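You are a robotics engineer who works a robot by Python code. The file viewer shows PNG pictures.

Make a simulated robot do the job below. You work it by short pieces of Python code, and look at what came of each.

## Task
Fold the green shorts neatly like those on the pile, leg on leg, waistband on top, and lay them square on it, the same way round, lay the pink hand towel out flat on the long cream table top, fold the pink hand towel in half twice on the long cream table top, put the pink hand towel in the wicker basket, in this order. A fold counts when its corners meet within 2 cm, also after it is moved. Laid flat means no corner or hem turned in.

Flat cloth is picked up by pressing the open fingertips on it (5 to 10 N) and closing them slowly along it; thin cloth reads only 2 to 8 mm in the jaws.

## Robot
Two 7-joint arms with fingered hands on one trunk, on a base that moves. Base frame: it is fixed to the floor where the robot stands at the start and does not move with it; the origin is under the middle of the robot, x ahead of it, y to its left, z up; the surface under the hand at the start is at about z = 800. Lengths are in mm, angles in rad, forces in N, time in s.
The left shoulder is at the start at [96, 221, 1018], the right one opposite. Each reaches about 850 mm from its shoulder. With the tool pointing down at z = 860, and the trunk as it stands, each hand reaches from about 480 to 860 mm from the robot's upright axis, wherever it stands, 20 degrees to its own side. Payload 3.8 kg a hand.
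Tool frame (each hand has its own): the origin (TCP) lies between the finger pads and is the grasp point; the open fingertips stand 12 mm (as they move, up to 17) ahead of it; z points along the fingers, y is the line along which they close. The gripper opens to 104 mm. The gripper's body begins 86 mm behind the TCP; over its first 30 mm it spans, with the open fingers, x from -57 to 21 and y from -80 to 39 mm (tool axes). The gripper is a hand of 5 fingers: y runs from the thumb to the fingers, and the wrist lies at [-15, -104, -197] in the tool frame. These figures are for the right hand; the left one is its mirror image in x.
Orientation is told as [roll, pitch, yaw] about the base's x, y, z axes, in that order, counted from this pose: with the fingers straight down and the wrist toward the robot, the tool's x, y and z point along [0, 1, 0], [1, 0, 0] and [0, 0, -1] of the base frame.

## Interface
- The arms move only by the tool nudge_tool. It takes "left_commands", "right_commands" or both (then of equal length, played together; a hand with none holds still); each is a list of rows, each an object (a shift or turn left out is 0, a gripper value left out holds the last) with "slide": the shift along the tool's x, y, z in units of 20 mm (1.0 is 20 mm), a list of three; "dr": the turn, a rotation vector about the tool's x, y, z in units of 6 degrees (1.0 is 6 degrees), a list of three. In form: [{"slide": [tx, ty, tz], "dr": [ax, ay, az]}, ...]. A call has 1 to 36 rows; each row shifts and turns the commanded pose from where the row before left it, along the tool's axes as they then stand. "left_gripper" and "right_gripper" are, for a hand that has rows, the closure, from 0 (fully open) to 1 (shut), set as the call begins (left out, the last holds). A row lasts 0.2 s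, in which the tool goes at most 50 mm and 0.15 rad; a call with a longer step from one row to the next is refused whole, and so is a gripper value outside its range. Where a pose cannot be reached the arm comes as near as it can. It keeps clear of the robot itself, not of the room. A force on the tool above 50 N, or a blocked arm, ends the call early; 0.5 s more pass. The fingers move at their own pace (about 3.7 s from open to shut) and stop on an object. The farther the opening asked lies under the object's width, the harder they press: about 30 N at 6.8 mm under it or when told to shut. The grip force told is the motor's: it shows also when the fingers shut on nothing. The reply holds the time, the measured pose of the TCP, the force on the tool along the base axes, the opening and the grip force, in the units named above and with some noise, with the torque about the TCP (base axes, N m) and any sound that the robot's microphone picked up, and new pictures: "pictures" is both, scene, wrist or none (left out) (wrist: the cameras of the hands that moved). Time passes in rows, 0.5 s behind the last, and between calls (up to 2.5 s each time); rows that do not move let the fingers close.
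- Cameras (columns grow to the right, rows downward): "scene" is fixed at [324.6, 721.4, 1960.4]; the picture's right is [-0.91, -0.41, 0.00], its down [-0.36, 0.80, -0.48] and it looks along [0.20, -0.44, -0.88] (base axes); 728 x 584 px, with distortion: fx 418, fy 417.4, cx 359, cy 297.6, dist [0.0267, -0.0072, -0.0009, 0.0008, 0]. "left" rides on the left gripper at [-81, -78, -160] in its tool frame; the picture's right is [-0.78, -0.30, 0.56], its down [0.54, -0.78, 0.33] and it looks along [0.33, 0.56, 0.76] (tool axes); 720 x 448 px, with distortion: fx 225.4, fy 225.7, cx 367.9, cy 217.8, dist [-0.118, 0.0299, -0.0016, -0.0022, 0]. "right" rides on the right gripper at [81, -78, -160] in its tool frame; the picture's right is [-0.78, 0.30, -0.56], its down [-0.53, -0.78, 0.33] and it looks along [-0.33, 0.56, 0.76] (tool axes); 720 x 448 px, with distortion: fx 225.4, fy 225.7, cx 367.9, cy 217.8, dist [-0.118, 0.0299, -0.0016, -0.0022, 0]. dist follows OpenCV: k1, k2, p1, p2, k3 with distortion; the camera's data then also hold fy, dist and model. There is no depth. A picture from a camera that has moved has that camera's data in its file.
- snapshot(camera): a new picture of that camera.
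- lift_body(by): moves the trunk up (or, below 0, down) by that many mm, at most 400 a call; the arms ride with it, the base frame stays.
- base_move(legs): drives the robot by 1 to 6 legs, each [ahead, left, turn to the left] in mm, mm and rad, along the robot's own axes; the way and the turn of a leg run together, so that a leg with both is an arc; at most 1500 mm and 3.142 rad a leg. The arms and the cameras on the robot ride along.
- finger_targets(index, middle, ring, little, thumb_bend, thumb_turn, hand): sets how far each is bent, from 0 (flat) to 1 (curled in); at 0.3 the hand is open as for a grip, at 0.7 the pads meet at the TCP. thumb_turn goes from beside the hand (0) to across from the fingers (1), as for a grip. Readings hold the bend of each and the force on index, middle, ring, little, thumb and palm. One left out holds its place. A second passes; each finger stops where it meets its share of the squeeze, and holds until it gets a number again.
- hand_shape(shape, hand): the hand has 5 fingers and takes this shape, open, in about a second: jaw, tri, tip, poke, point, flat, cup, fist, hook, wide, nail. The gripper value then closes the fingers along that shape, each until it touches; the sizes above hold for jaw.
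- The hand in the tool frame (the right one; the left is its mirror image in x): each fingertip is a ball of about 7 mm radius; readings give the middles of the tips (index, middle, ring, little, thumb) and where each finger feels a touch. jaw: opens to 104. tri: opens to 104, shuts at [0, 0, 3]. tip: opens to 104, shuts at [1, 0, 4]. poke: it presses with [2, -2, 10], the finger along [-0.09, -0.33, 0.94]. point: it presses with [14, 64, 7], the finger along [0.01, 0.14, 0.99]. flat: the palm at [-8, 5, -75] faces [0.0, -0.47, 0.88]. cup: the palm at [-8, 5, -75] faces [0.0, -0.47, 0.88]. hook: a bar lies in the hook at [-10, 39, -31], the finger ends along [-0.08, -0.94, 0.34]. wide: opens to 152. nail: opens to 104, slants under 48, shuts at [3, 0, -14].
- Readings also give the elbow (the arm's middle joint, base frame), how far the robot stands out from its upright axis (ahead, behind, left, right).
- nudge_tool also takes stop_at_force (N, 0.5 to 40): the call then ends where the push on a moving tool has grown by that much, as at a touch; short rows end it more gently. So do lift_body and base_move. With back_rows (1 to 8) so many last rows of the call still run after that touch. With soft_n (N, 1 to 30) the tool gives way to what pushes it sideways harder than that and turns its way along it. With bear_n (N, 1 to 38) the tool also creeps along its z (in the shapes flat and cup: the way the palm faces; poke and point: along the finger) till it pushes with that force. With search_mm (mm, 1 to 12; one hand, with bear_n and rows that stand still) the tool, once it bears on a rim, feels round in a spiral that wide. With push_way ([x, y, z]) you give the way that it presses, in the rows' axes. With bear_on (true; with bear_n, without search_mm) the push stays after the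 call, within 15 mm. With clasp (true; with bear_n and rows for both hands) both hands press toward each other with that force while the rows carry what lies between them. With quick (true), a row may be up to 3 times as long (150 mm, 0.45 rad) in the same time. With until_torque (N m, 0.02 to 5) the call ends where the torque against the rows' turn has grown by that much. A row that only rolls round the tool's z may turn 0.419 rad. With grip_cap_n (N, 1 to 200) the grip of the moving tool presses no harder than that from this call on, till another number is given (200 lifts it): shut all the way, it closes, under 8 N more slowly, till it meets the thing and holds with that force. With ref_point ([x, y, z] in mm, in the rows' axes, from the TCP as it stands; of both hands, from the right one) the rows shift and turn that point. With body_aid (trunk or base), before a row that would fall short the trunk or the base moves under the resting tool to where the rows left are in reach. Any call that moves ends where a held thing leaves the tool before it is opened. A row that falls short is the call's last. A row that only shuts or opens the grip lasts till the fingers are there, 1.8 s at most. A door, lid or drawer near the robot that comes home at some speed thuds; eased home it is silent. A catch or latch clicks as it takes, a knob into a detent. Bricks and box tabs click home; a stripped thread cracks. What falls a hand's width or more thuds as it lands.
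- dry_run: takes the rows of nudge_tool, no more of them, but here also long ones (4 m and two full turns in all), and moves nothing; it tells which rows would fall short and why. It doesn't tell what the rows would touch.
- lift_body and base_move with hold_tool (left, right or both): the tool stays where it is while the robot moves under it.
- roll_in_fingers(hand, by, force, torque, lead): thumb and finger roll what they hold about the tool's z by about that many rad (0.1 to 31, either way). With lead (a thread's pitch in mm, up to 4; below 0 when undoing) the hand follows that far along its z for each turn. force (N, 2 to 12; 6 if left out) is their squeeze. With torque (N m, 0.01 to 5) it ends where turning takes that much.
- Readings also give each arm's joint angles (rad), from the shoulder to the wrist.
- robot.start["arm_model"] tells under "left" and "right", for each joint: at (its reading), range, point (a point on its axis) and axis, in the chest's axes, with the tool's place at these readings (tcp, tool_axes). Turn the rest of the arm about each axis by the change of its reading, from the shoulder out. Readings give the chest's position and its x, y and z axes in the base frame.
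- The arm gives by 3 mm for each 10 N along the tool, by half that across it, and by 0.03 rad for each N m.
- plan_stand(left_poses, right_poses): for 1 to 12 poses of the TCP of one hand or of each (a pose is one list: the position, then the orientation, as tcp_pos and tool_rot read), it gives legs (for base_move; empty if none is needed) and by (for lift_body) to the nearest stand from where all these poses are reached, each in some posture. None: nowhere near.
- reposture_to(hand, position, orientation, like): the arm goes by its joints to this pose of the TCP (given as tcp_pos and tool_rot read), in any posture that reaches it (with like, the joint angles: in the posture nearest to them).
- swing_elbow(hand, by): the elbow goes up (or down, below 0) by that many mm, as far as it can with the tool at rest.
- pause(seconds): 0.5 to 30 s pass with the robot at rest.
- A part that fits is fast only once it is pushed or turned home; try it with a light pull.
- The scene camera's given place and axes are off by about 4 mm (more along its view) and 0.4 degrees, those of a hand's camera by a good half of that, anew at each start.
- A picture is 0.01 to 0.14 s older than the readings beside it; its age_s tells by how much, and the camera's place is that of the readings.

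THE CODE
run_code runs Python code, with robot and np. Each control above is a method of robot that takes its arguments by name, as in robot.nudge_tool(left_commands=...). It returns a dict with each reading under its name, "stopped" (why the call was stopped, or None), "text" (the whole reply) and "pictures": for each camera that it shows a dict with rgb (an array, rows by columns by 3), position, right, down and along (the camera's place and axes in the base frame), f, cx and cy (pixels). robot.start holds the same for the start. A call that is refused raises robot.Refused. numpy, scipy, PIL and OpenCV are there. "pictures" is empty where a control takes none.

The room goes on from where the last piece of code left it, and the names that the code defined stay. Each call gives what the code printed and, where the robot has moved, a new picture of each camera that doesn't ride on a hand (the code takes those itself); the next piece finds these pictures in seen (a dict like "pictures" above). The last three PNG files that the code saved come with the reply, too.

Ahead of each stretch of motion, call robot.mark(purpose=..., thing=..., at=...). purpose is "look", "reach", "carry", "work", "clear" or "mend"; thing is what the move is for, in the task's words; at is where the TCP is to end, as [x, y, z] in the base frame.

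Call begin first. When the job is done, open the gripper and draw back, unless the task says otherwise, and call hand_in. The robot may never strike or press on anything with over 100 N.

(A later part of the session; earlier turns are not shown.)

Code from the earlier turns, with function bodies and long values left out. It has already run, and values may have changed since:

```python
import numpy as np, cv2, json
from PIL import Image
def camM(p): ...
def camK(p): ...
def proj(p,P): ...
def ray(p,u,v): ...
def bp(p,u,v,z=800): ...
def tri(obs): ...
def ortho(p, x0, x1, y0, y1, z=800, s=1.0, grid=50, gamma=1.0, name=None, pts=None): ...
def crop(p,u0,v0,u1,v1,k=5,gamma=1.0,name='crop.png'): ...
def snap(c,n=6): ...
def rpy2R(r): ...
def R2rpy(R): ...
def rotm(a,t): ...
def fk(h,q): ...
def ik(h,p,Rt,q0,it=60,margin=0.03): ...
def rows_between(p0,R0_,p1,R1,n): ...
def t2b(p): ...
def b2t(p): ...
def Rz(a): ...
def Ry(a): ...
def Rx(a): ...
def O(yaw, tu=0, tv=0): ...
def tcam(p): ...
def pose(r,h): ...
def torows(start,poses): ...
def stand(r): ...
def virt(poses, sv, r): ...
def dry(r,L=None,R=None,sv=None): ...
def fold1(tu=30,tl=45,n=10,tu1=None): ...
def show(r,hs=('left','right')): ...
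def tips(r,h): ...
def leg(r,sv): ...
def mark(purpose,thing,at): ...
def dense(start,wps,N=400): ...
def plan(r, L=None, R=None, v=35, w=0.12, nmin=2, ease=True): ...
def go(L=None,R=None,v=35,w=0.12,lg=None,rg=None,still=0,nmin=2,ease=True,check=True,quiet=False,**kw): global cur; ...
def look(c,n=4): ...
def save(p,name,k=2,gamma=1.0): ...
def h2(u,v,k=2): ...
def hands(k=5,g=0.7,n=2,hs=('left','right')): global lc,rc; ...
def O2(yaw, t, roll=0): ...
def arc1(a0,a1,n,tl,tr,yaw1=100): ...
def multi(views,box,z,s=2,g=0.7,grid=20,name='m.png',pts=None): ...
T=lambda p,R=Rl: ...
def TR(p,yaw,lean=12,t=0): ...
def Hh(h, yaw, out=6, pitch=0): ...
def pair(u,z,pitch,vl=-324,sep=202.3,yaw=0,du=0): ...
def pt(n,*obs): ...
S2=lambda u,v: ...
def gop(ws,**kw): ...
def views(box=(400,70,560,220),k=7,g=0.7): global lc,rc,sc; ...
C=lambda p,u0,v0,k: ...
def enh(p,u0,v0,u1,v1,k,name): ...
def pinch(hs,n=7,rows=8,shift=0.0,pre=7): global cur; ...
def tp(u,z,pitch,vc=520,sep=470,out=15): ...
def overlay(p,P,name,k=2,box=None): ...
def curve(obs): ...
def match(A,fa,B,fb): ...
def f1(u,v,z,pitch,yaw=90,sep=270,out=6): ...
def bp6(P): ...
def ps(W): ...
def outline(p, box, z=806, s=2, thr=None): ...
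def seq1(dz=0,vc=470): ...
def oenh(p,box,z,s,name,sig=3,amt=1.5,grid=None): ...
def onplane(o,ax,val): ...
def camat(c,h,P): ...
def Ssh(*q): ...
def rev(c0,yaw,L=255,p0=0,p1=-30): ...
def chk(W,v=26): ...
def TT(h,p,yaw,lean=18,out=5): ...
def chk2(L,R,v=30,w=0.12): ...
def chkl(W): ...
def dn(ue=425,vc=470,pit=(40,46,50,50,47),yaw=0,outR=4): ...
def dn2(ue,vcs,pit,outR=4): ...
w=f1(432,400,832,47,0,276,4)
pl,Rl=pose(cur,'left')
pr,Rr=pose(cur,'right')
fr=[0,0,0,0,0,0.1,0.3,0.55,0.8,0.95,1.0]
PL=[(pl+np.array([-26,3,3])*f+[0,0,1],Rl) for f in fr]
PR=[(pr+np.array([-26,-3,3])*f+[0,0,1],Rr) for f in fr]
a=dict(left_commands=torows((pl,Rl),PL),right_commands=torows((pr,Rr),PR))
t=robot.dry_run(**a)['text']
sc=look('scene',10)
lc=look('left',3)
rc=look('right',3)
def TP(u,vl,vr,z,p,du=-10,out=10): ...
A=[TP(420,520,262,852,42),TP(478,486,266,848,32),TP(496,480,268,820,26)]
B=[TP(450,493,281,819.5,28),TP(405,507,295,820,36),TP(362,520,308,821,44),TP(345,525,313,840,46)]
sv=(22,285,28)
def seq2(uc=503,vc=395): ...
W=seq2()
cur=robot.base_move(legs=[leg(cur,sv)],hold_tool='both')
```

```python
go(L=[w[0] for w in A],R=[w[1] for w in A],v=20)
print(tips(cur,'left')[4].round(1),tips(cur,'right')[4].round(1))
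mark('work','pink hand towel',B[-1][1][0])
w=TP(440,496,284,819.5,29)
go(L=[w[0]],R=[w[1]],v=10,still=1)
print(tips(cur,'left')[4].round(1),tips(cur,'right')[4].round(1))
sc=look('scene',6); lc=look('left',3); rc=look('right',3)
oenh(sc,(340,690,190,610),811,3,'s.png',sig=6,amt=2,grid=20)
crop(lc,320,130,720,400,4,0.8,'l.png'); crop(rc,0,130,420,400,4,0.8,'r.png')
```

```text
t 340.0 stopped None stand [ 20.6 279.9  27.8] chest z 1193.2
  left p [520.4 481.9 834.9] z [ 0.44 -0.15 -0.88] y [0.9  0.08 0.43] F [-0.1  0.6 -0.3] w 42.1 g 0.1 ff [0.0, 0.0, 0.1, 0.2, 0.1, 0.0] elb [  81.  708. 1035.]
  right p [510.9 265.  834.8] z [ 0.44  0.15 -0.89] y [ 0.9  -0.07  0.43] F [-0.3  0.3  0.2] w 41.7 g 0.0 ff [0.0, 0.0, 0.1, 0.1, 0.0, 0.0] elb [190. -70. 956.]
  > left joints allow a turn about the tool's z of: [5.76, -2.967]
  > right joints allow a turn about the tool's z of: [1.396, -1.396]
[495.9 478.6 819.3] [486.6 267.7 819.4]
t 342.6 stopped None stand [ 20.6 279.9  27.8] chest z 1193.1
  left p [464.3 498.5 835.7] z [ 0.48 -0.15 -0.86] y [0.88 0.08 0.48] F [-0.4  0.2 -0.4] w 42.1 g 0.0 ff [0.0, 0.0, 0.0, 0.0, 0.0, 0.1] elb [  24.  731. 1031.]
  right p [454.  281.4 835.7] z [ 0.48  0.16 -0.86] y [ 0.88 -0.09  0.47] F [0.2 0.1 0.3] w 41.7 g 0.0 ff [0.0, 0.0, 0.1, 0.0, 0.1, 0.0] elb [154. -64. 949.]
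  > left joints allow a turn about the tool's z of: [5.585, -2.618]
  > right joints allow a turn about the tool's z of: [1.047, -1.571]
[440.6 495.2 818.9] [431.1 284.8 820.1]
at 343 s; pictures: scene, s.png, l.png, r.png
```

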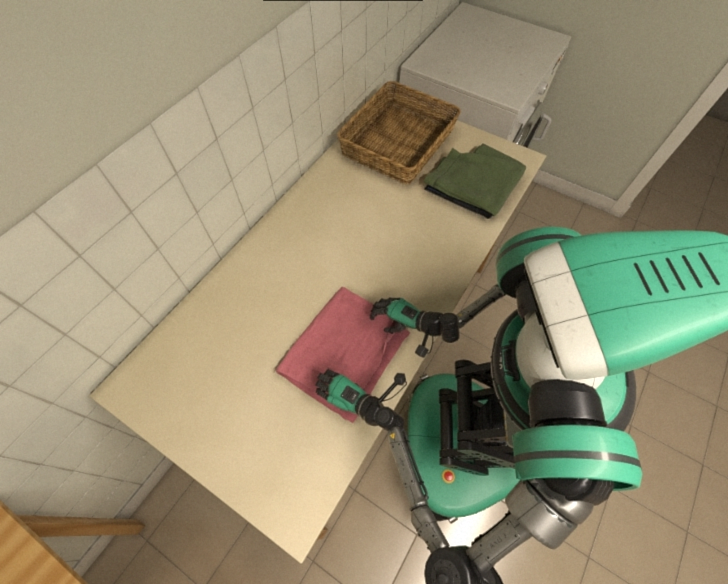

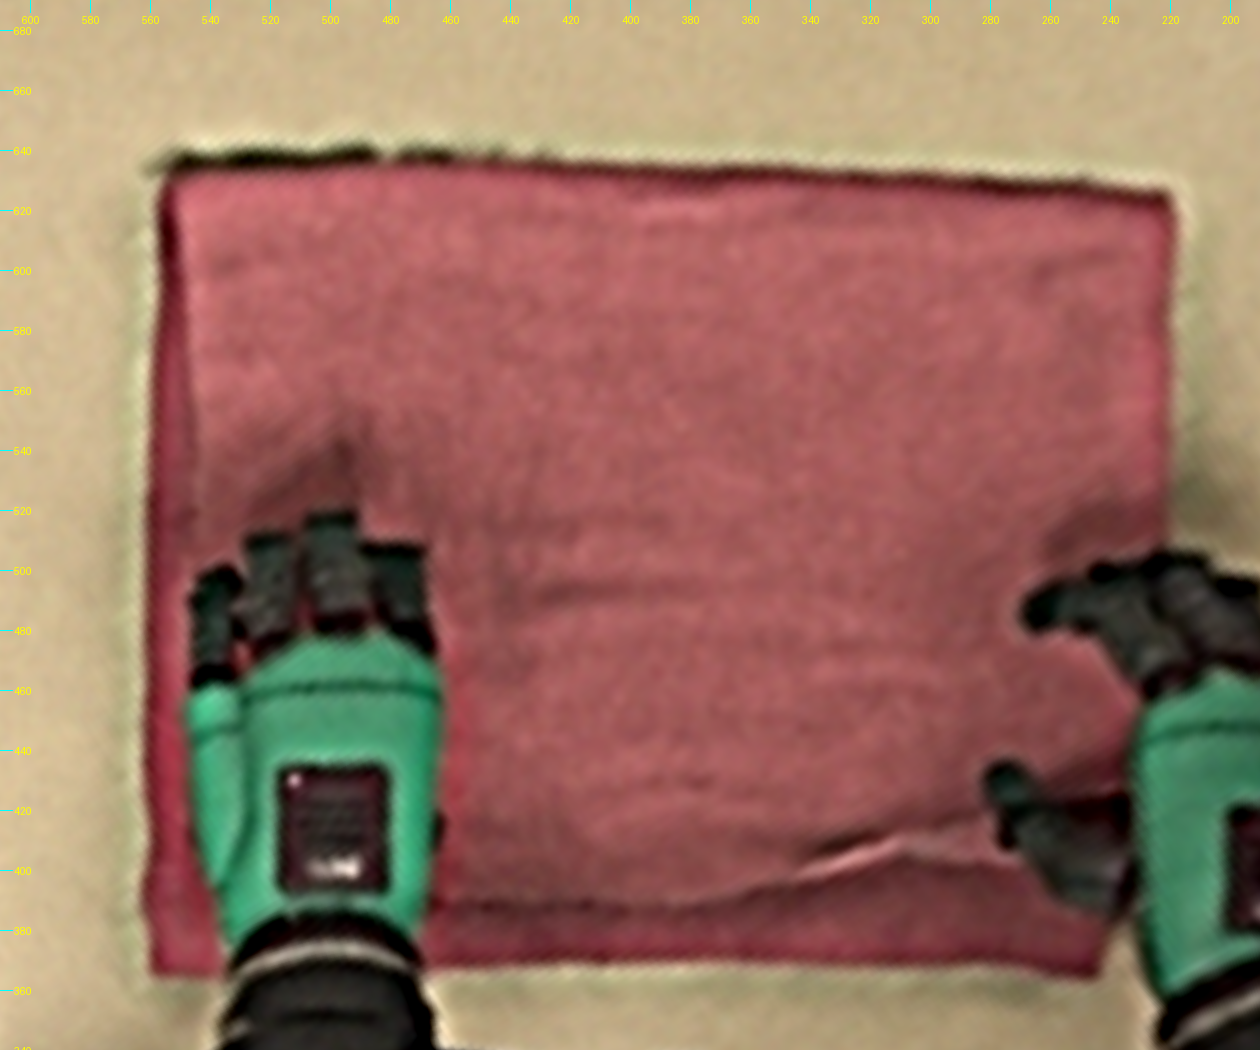

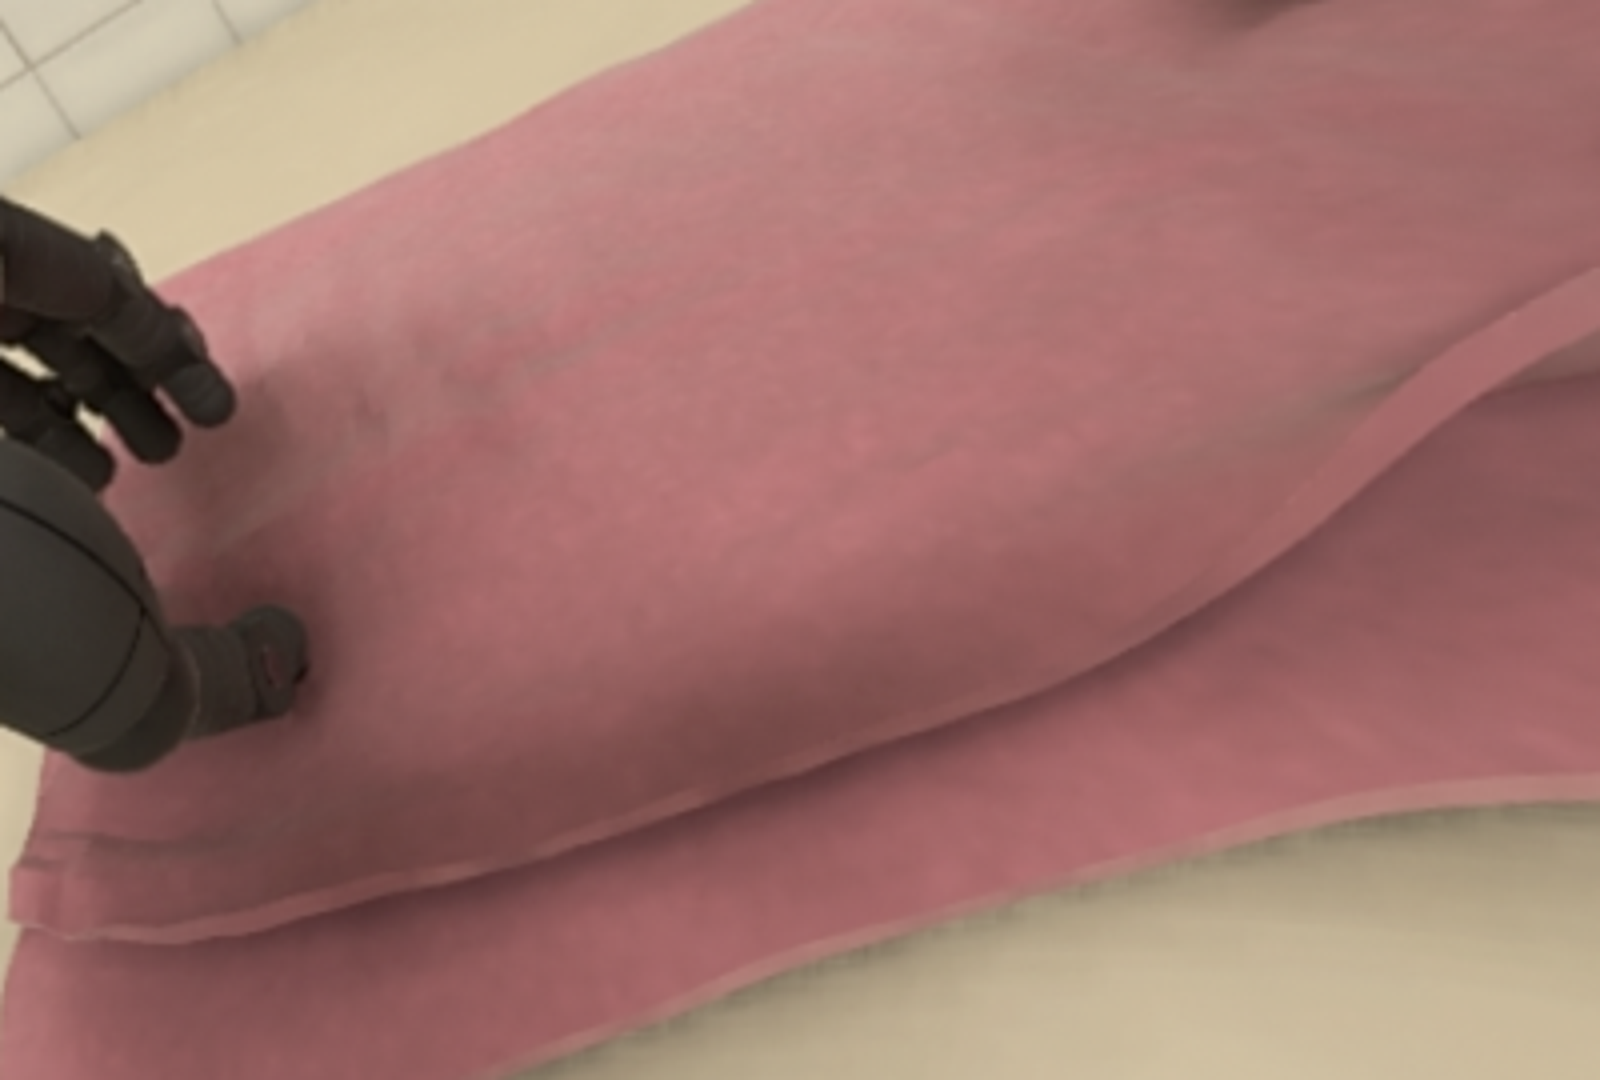

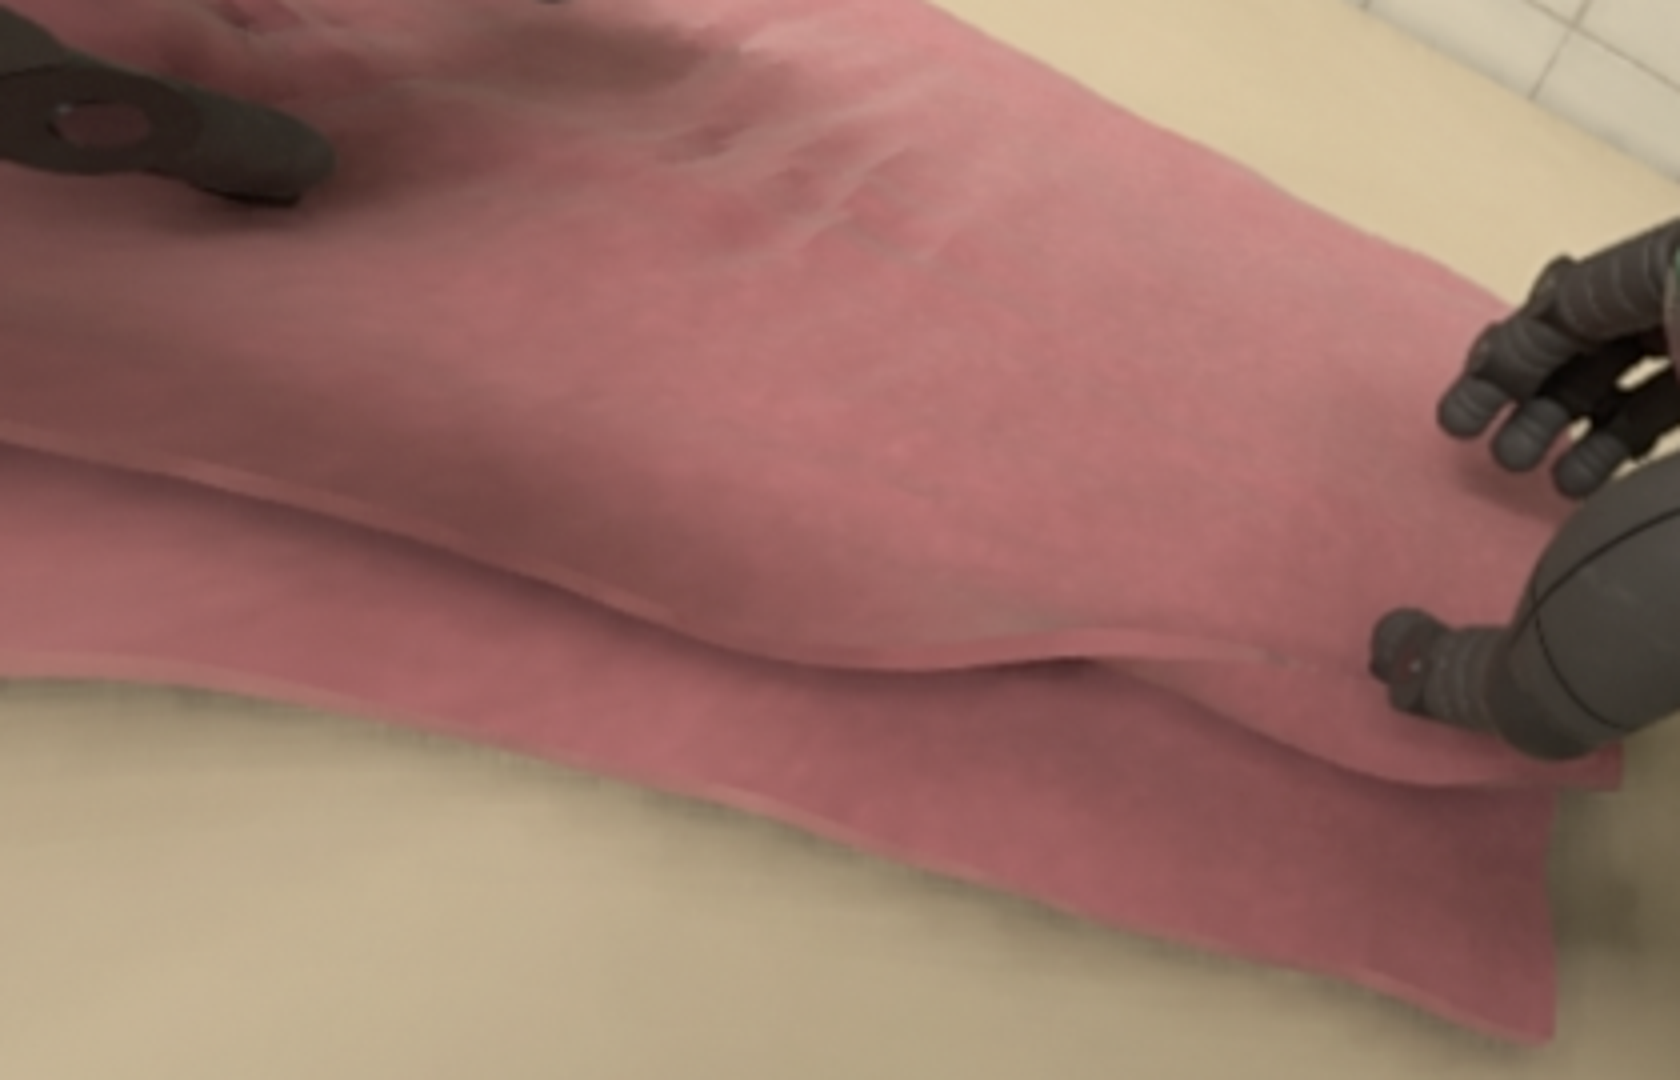

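```python
sc=look('scene',12); lc=look('left',5); rc=look('right',5)
def So(p,box,z,s):
    u0,u1,v0,v1=box
    def f(x,y):
        q=proj(p,np.array([u1-y/s,v1-x/s,z])); d=dict(p); d['position']=p['position']+[1,7,0]; return (d,q[0],q[1])
    return f
Sg=So(sc,(340,690,190,610),811,3); Rc=C(rc,0,130,4); Lc=C(lc,320,130,4)
re_=[(5,440),(300,505),(550,580),(700,640),(820,660),(950,650),(1100,640),(1200,645),(1280,660)]
le=[(20,920),(150,935),(400,880),(700,795),(1050,685),(1200,590),(1350,460),(1480,360),(1595,290)]
se=[(480,907),(600,908),(700,902),(770,888),(820,868),(870,850),(905,842),(950,830)]
match(se,Sg,re_,Rc); print(); match(re_[:7],Rc,le,Lc)
pt('lower right corner',Sg(1098,978),Rc(1552,1045))
for z in (812,818,824): print(z,onplane(Rc(1618,790),2,z),onplane(Rc(1400,783),2,z),onplane(Lc(12,915),2,z))
oenh(sc,(340,480,200,420),825,6,'s.png',sig=6,amt=2,grid=20);
```

```text
(480, 907) [388. 458. 814.] [0. 0.] 8
(600, 908) [388. 418. 815.] [0.1 0.1] 45
(700, 902) [390. 384. 812.] [0.1 0.1] 88
(770, 888) [393. 364. 820.] [0.2 0.2] 118
(820, 868) [400. 348. 823.] [0. 0.] 139
(870, 850) [405. 333. 825.] [0.1 0.1] 161
(905, 842) [408. 321. 827.] [0.1 0.1] 180
(950, 830) [411. 309. 826.] [2. 2.] 199

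(5, 440) [387. 462. 816.] [0. 0.] 58
(300, 505) [378. 428. 832.] [0. 0.] 78
(550, 580) [371. 397. 844.] [0. 0.] 101
(700, 640) [381. 387. 826.] [0. 0.] 104
(820, 660) [385. 374. 824.] [0. 0.] 119
(950, 650) [388. 358. 832.] [0.1 0.1] 141
(1100, 640) [393. 340. 838.] [0. 0.] 171
lower right corner [364.8 250.9 811.3] [0.3 0.3]
812 [416.6 229.9 812. ] [403.7 280.4 812. ] [401.8 555.4 812. ]
818 [411.9 234.7 818. ] [399.5 283.1 818. ] [398.1 550.3 818. ]
824 [407.1 239.6 824. ] [395.4 285.7 824. ] [394.4 545.2 824. ]
at 343 s; pictures: s.png
```

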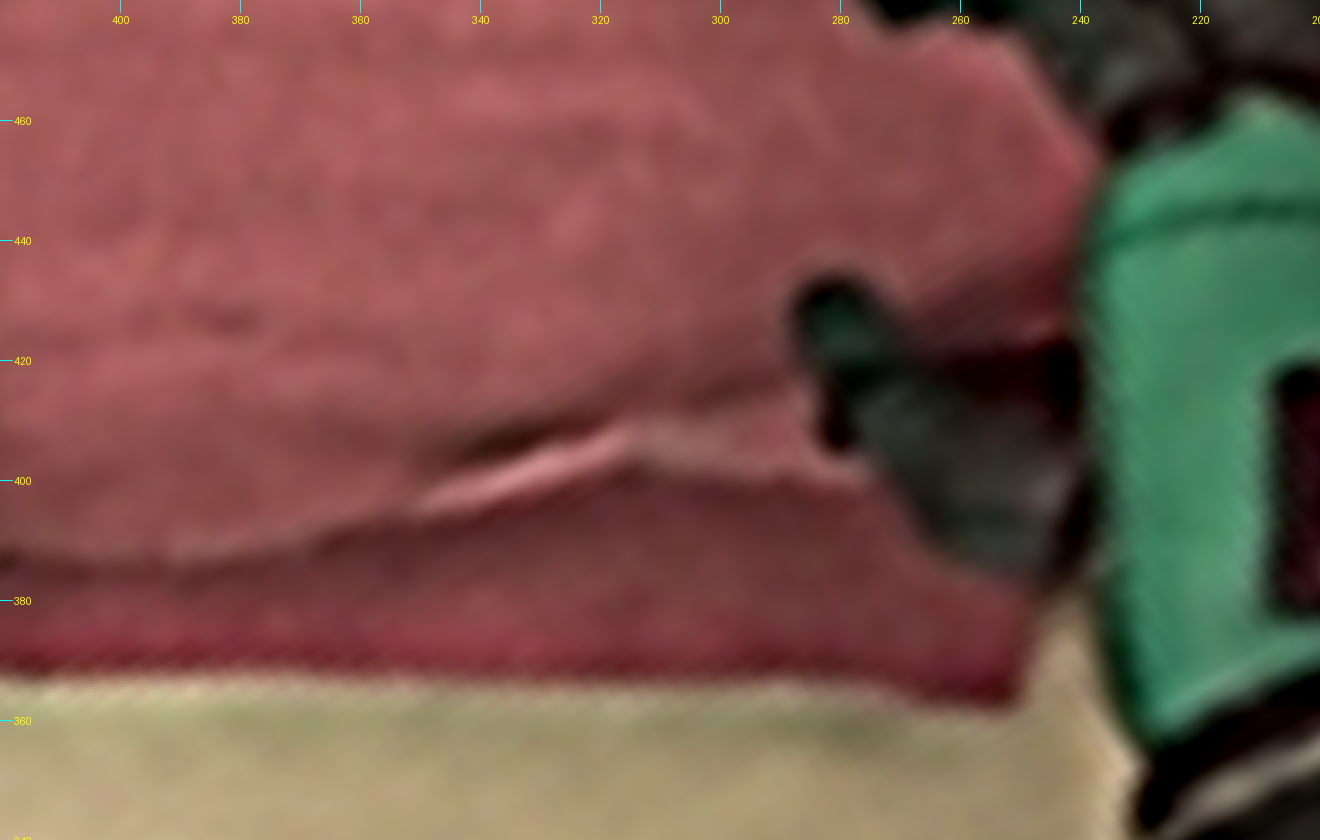

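```python
L=[TT('left',(415,508,821),0,33,10),TT('left',(385,526,823),0,41,8),TT('left',(374,533,819),0,44,8)]
R=[((450,287,862),Hh('right',0,10,25)),((406,328,852),Hh('right',0,8,9)),((403,331,824),Hh('right',0,8,6))]
print(chk2(L,R,16,0.1))
mark('reach','pink hand towel',(403,331,824))
go(L=L,R=R,v=16,w=0.1,rg=0.68,still=1)
print(tips(cur,'left').round(1),tips(cur,'right').round(1))
sc=look('scene',6); lc=look('left',3); rc=look('right',3)
oenh(sc,(320,690,190,610),811,3,'s.png',sig=6,amt=2,grid=20)
crop(lc,320,130,720,400,4,0.8,'l.png'); crop(rc,120,150,420,380,5,0.8,'r.png')
```

```text
11 every row is in reach
t 345.3 stopped None stand [ 20.6 279.9  27.8] chest z 1193.3
  left p [392.2 535.9 841.1] z [ 0.69 -0.1  -0.71] y [0.72 0.1  0.69] F [ 0.1  0.8 -0.5] w 42.5 g 0.0 ff [0.1, 0.0, 0.0, 0.0, 0.0, 0.1] elb [ -74.  736. 1023.]
  right p [402.5 331.6 824.2] z [ 0.11  0.13 -0.98] y [ 0.99 -0.01  0.11] F [-0.2  0.5  0.1] w 32.8 g 0.1 ff [0.0, 0.0, 0.0, 0.1, 0.1, 0.1] elb [160.  -4. 917.]
  > left joints allow a turn about the tool's z of: [1.92, -2.967]
  > right joints allow a turn about the tool's z of: [0.698, -5.585]
[[414.6 532.  858.2]
 [415.  549.6 856. ]
 [411.7 566.5 855.8]
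 [405.4 581.5 864.1]
 [373.8 532.1 818.8]] [[426.1 337.3 823.4]
 [425.8 321.3 821.8]
 [426.2 304.4 822.8]
 [427.  287.7 834. ]
 [378.1 332.1 819.6]]
at 345 s; pictures: scene, s.png, l.png, r.png
```

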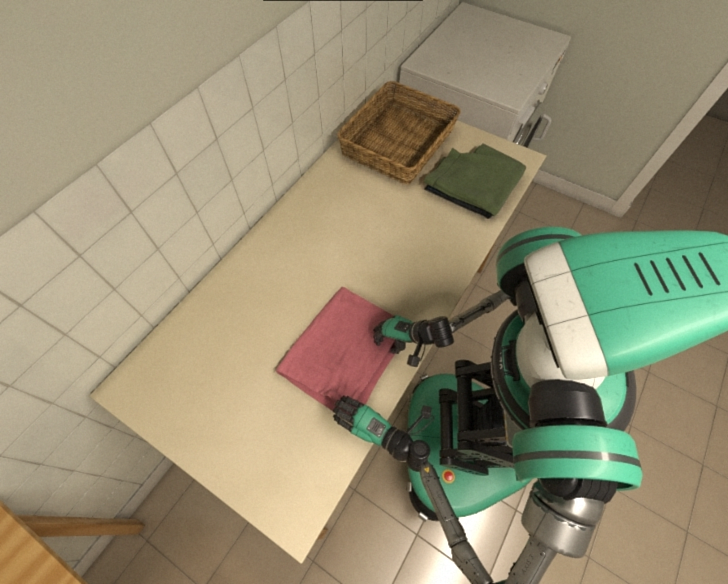

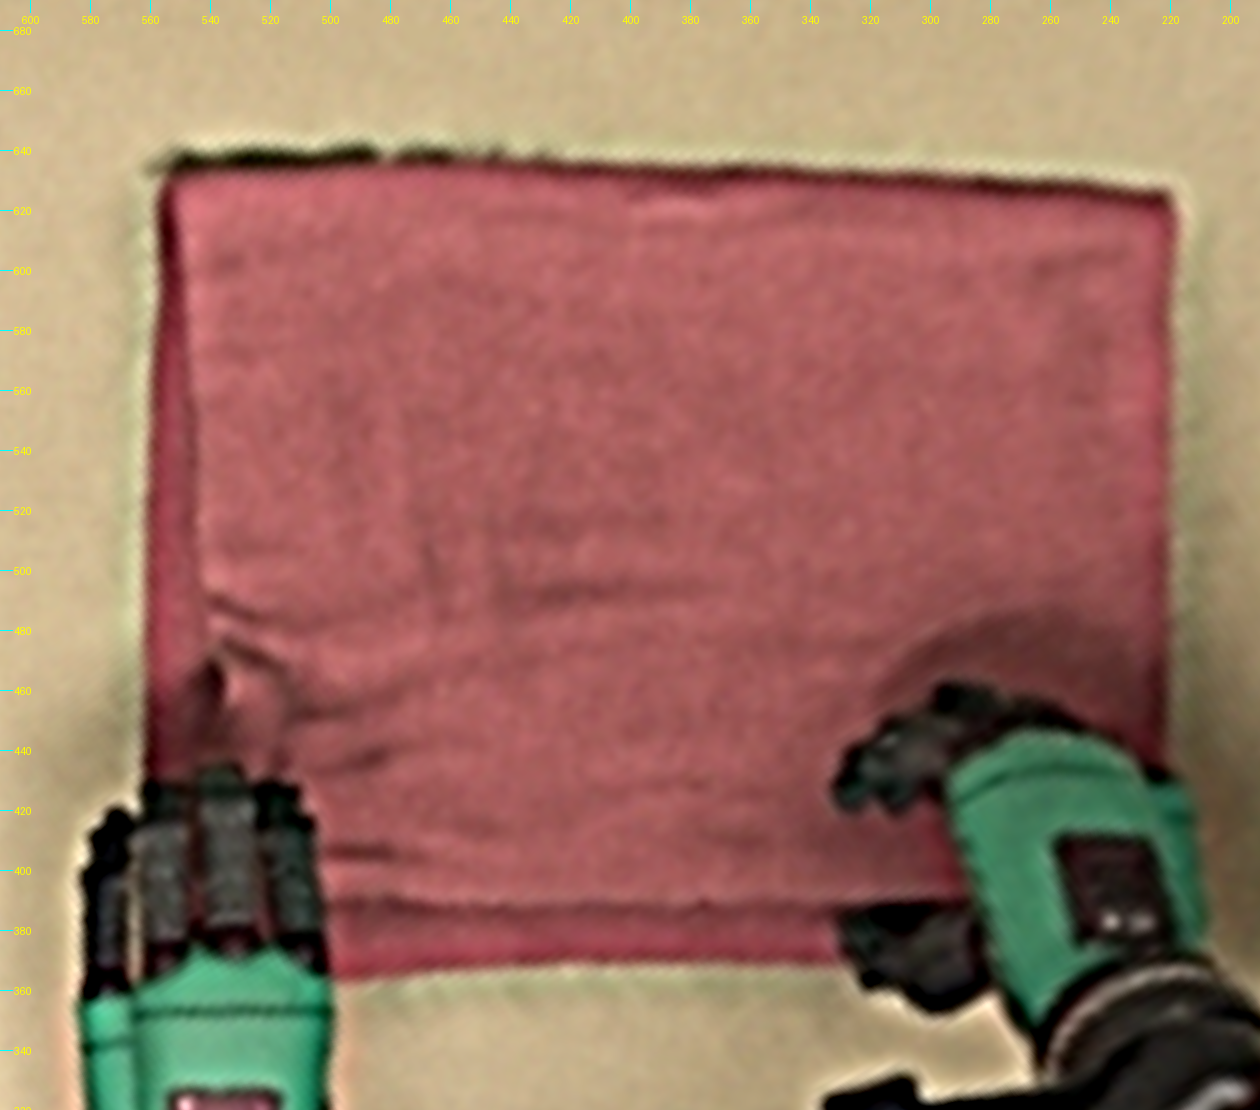

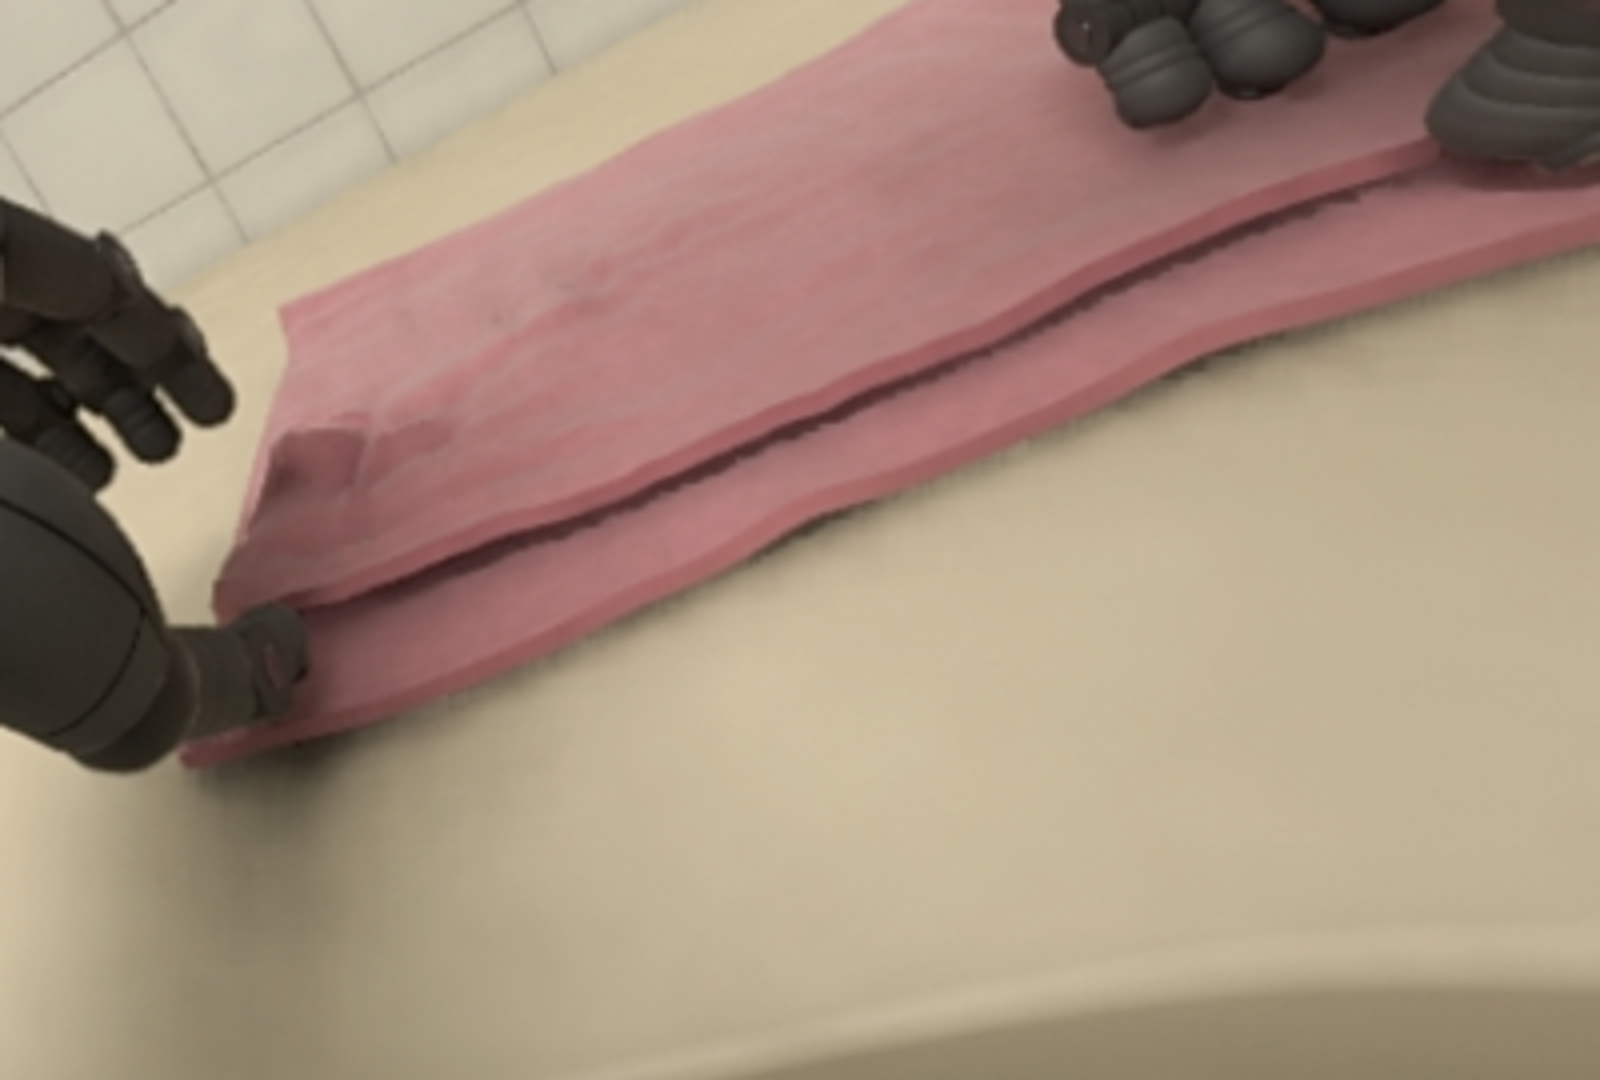

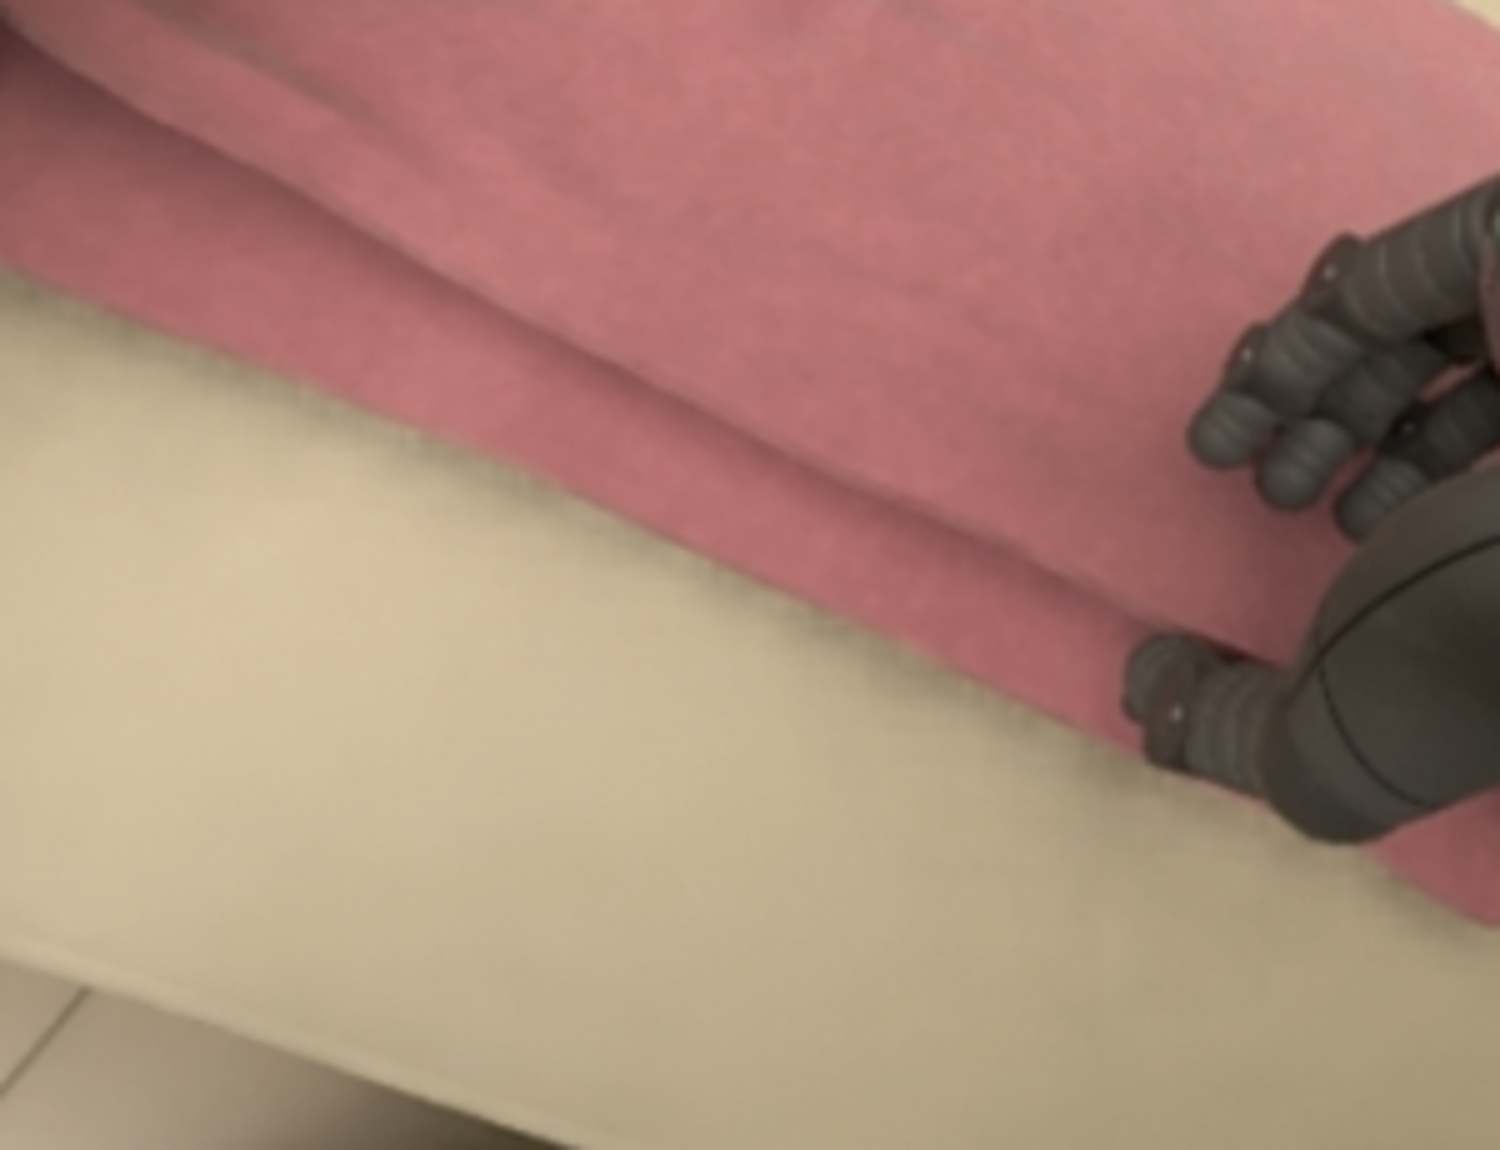

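```python
L=[((398,520,842),Hh('left',0,5,20)),((405,500,825),Hh('left',0,3,-2))]
R=[((403,300,831),Hh('right',0,5,2)),((404,272,825),Hh('right',0,3,-2))]
print(chk2(L,R,16,0.12))
mark('reach','pink hand towel',(404,272,820))
go(L=L,R=R,v=16,w=0.12,lg=0.68,still=1)
print(tips(cur,'left').round(1),tips(cur,'right').round(1))
sc=look('scene',6); lc=look('left',4); rc=look('right',4)
PL=[list(t[:2])+[812] for t in tips(cur,'left')]; PR=[list(t[:2])+[812] for t in tips(cur,'right')]
a=ortho(lc,340,480,420,580,z=812,s=5,grid=20,gamma=0.8,pts=PL); b=ortho(rc,340,480,200,360,z=812,s=5,grid=20,gamma=0.8,pts=PR)
Image.fromarray(np.hstack([a,b])).save('m.png')
oenh(sc,(320,690,190,610),811,3,'s.png',sig=6,amt=2,grid=20);
```

```text
9 every row is in reach
t 347.8 stopped None stand [ 20.6 279.9  27.8] chest z 1192.1
  left p [405.6 499.6 824.9] z [-0.03 -0.05 -1.  ] y [ 1.   -0.   -0.03] F [ 0.5  0.1 -0.5] w 31.6 g 0.0 ff [0.0, 0.1, 0.0, 0.1, 0.0, 0.0] elb [  66.  742. 1078.]
  right p [403.9 271.  824.1] z [-0.04  0.05 -1.  ] y [ 1.   -0.   -0.04] F [-0.2  0.5  0.2] w 32.8 g 0.0 ff [0.0, 0.1, 0.0, 0.0, 0.1, 0.0] elb [160. -33. 929.]
  > left joints allow a turn about the tool's z of: [3.491, -2.269]
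  > right joints allow a turn about the tool's z of: [0.698, -4.712]
[[429.4 493.6 821. ]
 [429.2 510.1 819.6]
 [428.9 526.8 822.4]
 [431.6 542.3 833.7]
 [381.2 499.9 822.8]] [[427.1 276.7 819.3]
 [426.7 260.7 819.1]
 [427.5 243.9 821.4]
 [430.2 228.1 833.7]
 [379.1 271.1 823.3]]
at 348 s; pictures: scene, m.png, s.png
```

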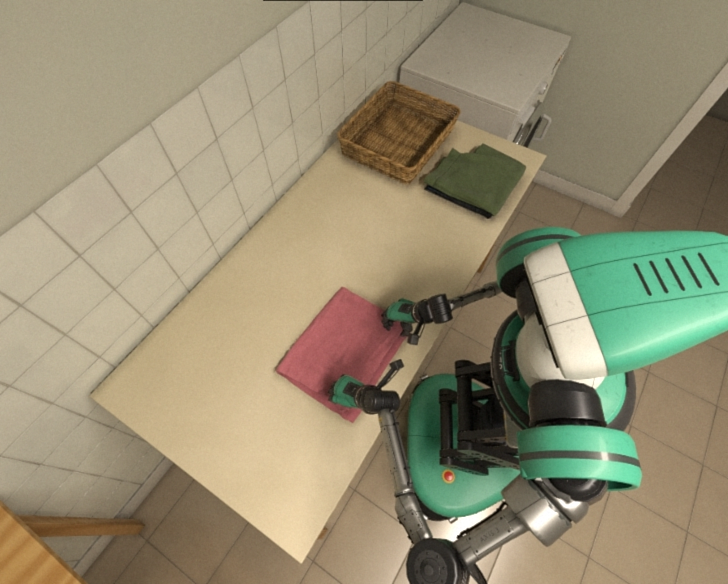

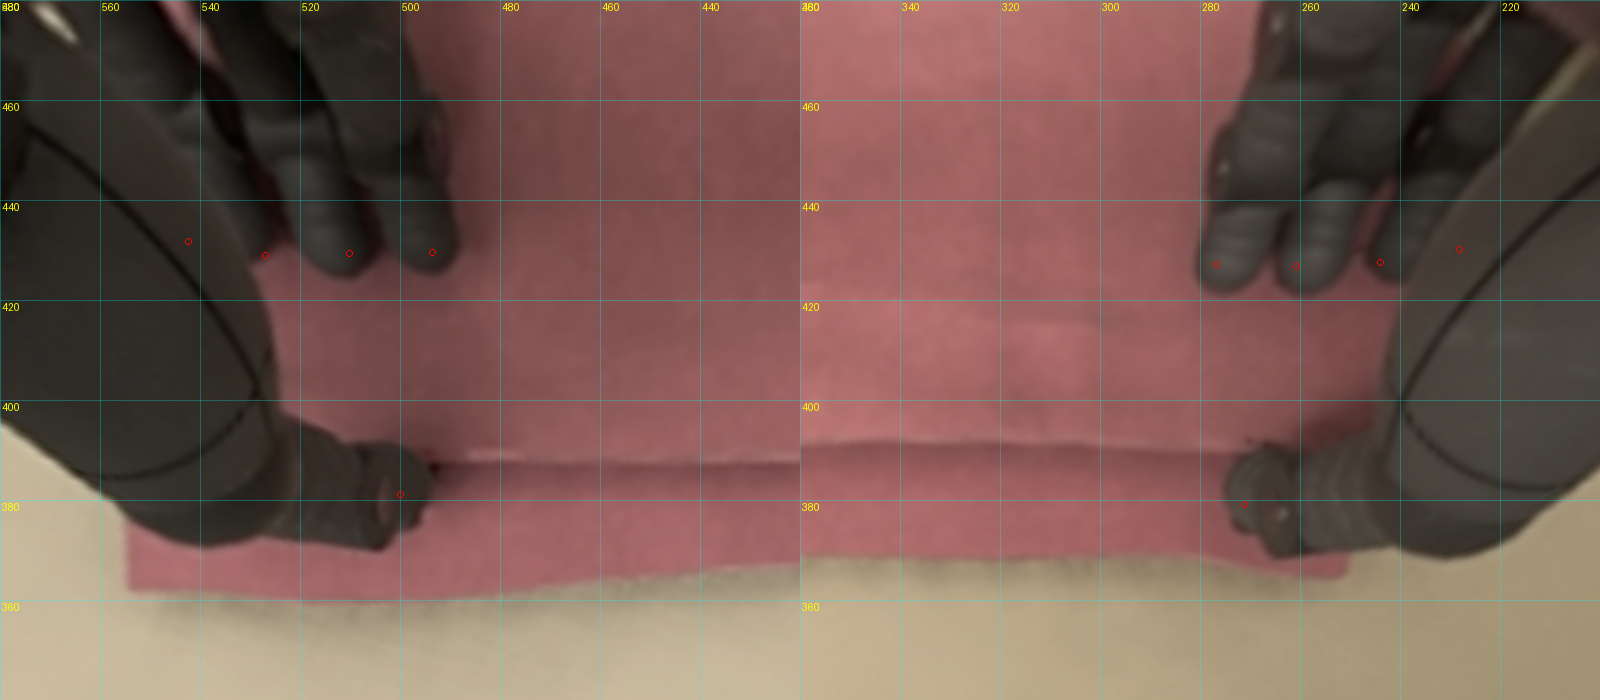

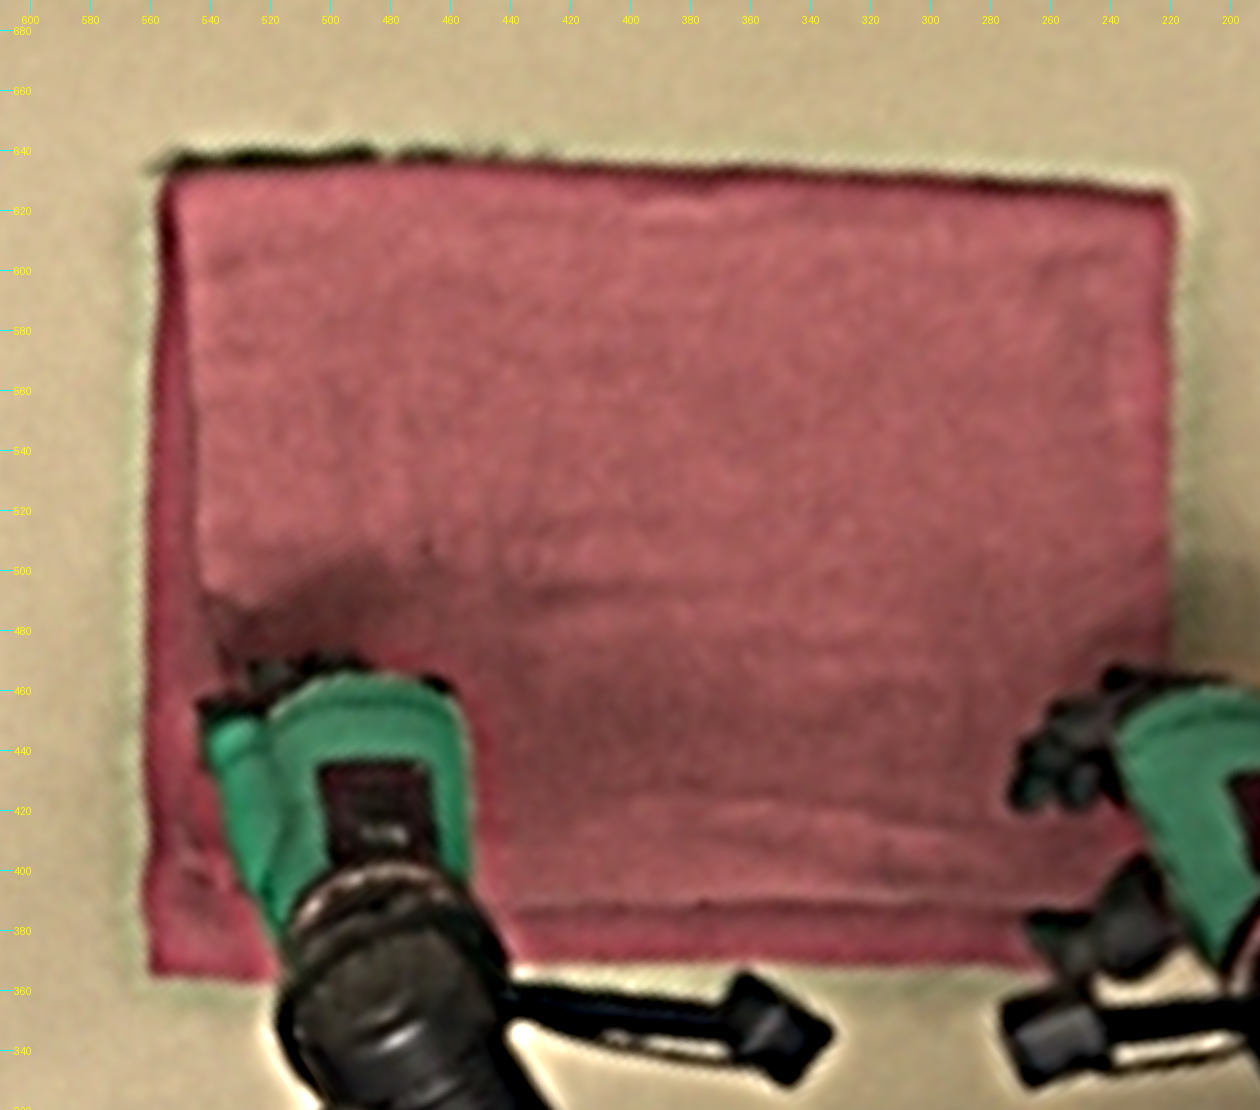

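```python
go(L=[((401,500,822),Hh('left',0,3,-1))],R=[((404,272,822),Hh('right',0,3,-0.3))],v=4,nmin=2,quiet=True)
cur=robot.nudge_tool(left_commands=[{}]*5,right_commands=[{}]*5,bear_n=4); show(cur)
for h in('left','right'): print(h,tips(cur,h).round(1)[[0,1,2,4]].tolist())
rows=[dict(slide=[0,x/20,0]) for x in (3,3,3,3,3,0,0,0)]
cur=robot.nudge_tool(left_commands=rows,right_commands=rows,bear_n=4,left_gripper=1,right_gripper=1); show(cur)
for h in('left','right'): print(h,tips(cur,h).round(1)[[0,1,2,4]].tolist())
hands()
sc=look('scene',6); oenh(sc,(320,690,190,610),811,3,'s.png',sig=6,amt=2,grid=20);
```

```text
t 350.4 stopped None stand [ 20.6 279.9  27.8] chest z 1192.3
  left p [400.8 499.8 818.4] z [-0.02 -0.05 -1.  ] y [ 1.   -0.   -0.01] F [ 0.3 -0.1  3.9] w 30.0 g 0.1 ff [0.0, 0.0, 0.1, 0.0, 0.0, 0.1] elb [  60.  744. 1074.]
  right p [403.6 272.6 819.2] z [-0.01  0.06 -1.  ] y [ 1.    0.01 -0.  ] F [0.1 0.8 2.3] w 35.5 g 0.1 ff [0.0, 0.0, 0.0, 0.0, 0.0, 0.0] elb [156. -38. 932.]
  > left_mean force: [0.4, 0.26, 2.18]
  > right_mean force: [0.01, 0.45, 1.76]
  > left joints allow a turn about the tool's z of: [3.491, -2.269]
  > right joints allow a turn about the tool's z of: [0.873, -4.887]
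left [[423.4, 494.4, 813.3], [423.5, 512.0, 813.3], [424.1, 527.0, 816.3], [376.3, 500.1, 815.8]]
right [[427.6, 279.6, 816.4], [427.2, 261.9, 815.6], [427.6, 245.7, 817.2], [378.8, 272.4, 817.5]]
t 352.5 stopped None stand [ 20.6 279.9  27.8] chest z 1192.3
  left p [415.5 500.1 817.9] z [-0.02 -0.05 -1.  ] y [ 1.   -0.   -0.02] F [-0.5  0.   3.5] w 0.0 g 29.8 ff [0.1, 0.0, 0.1, 0.1, 0.0, 0.0] elb [  70.  738. 1073.]
  right p [419.  273.1 818.6] z [-0.    0.05 -1.  ] y [ 1.    0.01 -0.  ] F [-0.2  1.4  5. ] w 0.0 g 30.3 ff [0.0, 0.0, 0.0, 0.0, 0.0, 0.0] elb [165. -34. 930.]
  > left_mean force: [0.0, 0.25, 3.8]
  > right_mean force: [0.58, 0.61, 4.81]
  > left joints allow a turn about the tool's z of: [3.316, -2.269]
  > right joints allow a turn about the tool's z of: [0.873, -4.712]
left [[417.0, 493.9, 814.5], [417.4, 510.9, 814.6], [415.3, 527.1, 816.0], [406.7, 500.2, 815.8]]
right [[422.3, 276.8, 815.2], [420.9, 261.5, 813.9], [418.9, 245.8, 816.8], [409.8, 273.0, 814.5]]
at 353 s; pictures: scene, hands.png, s.png
```

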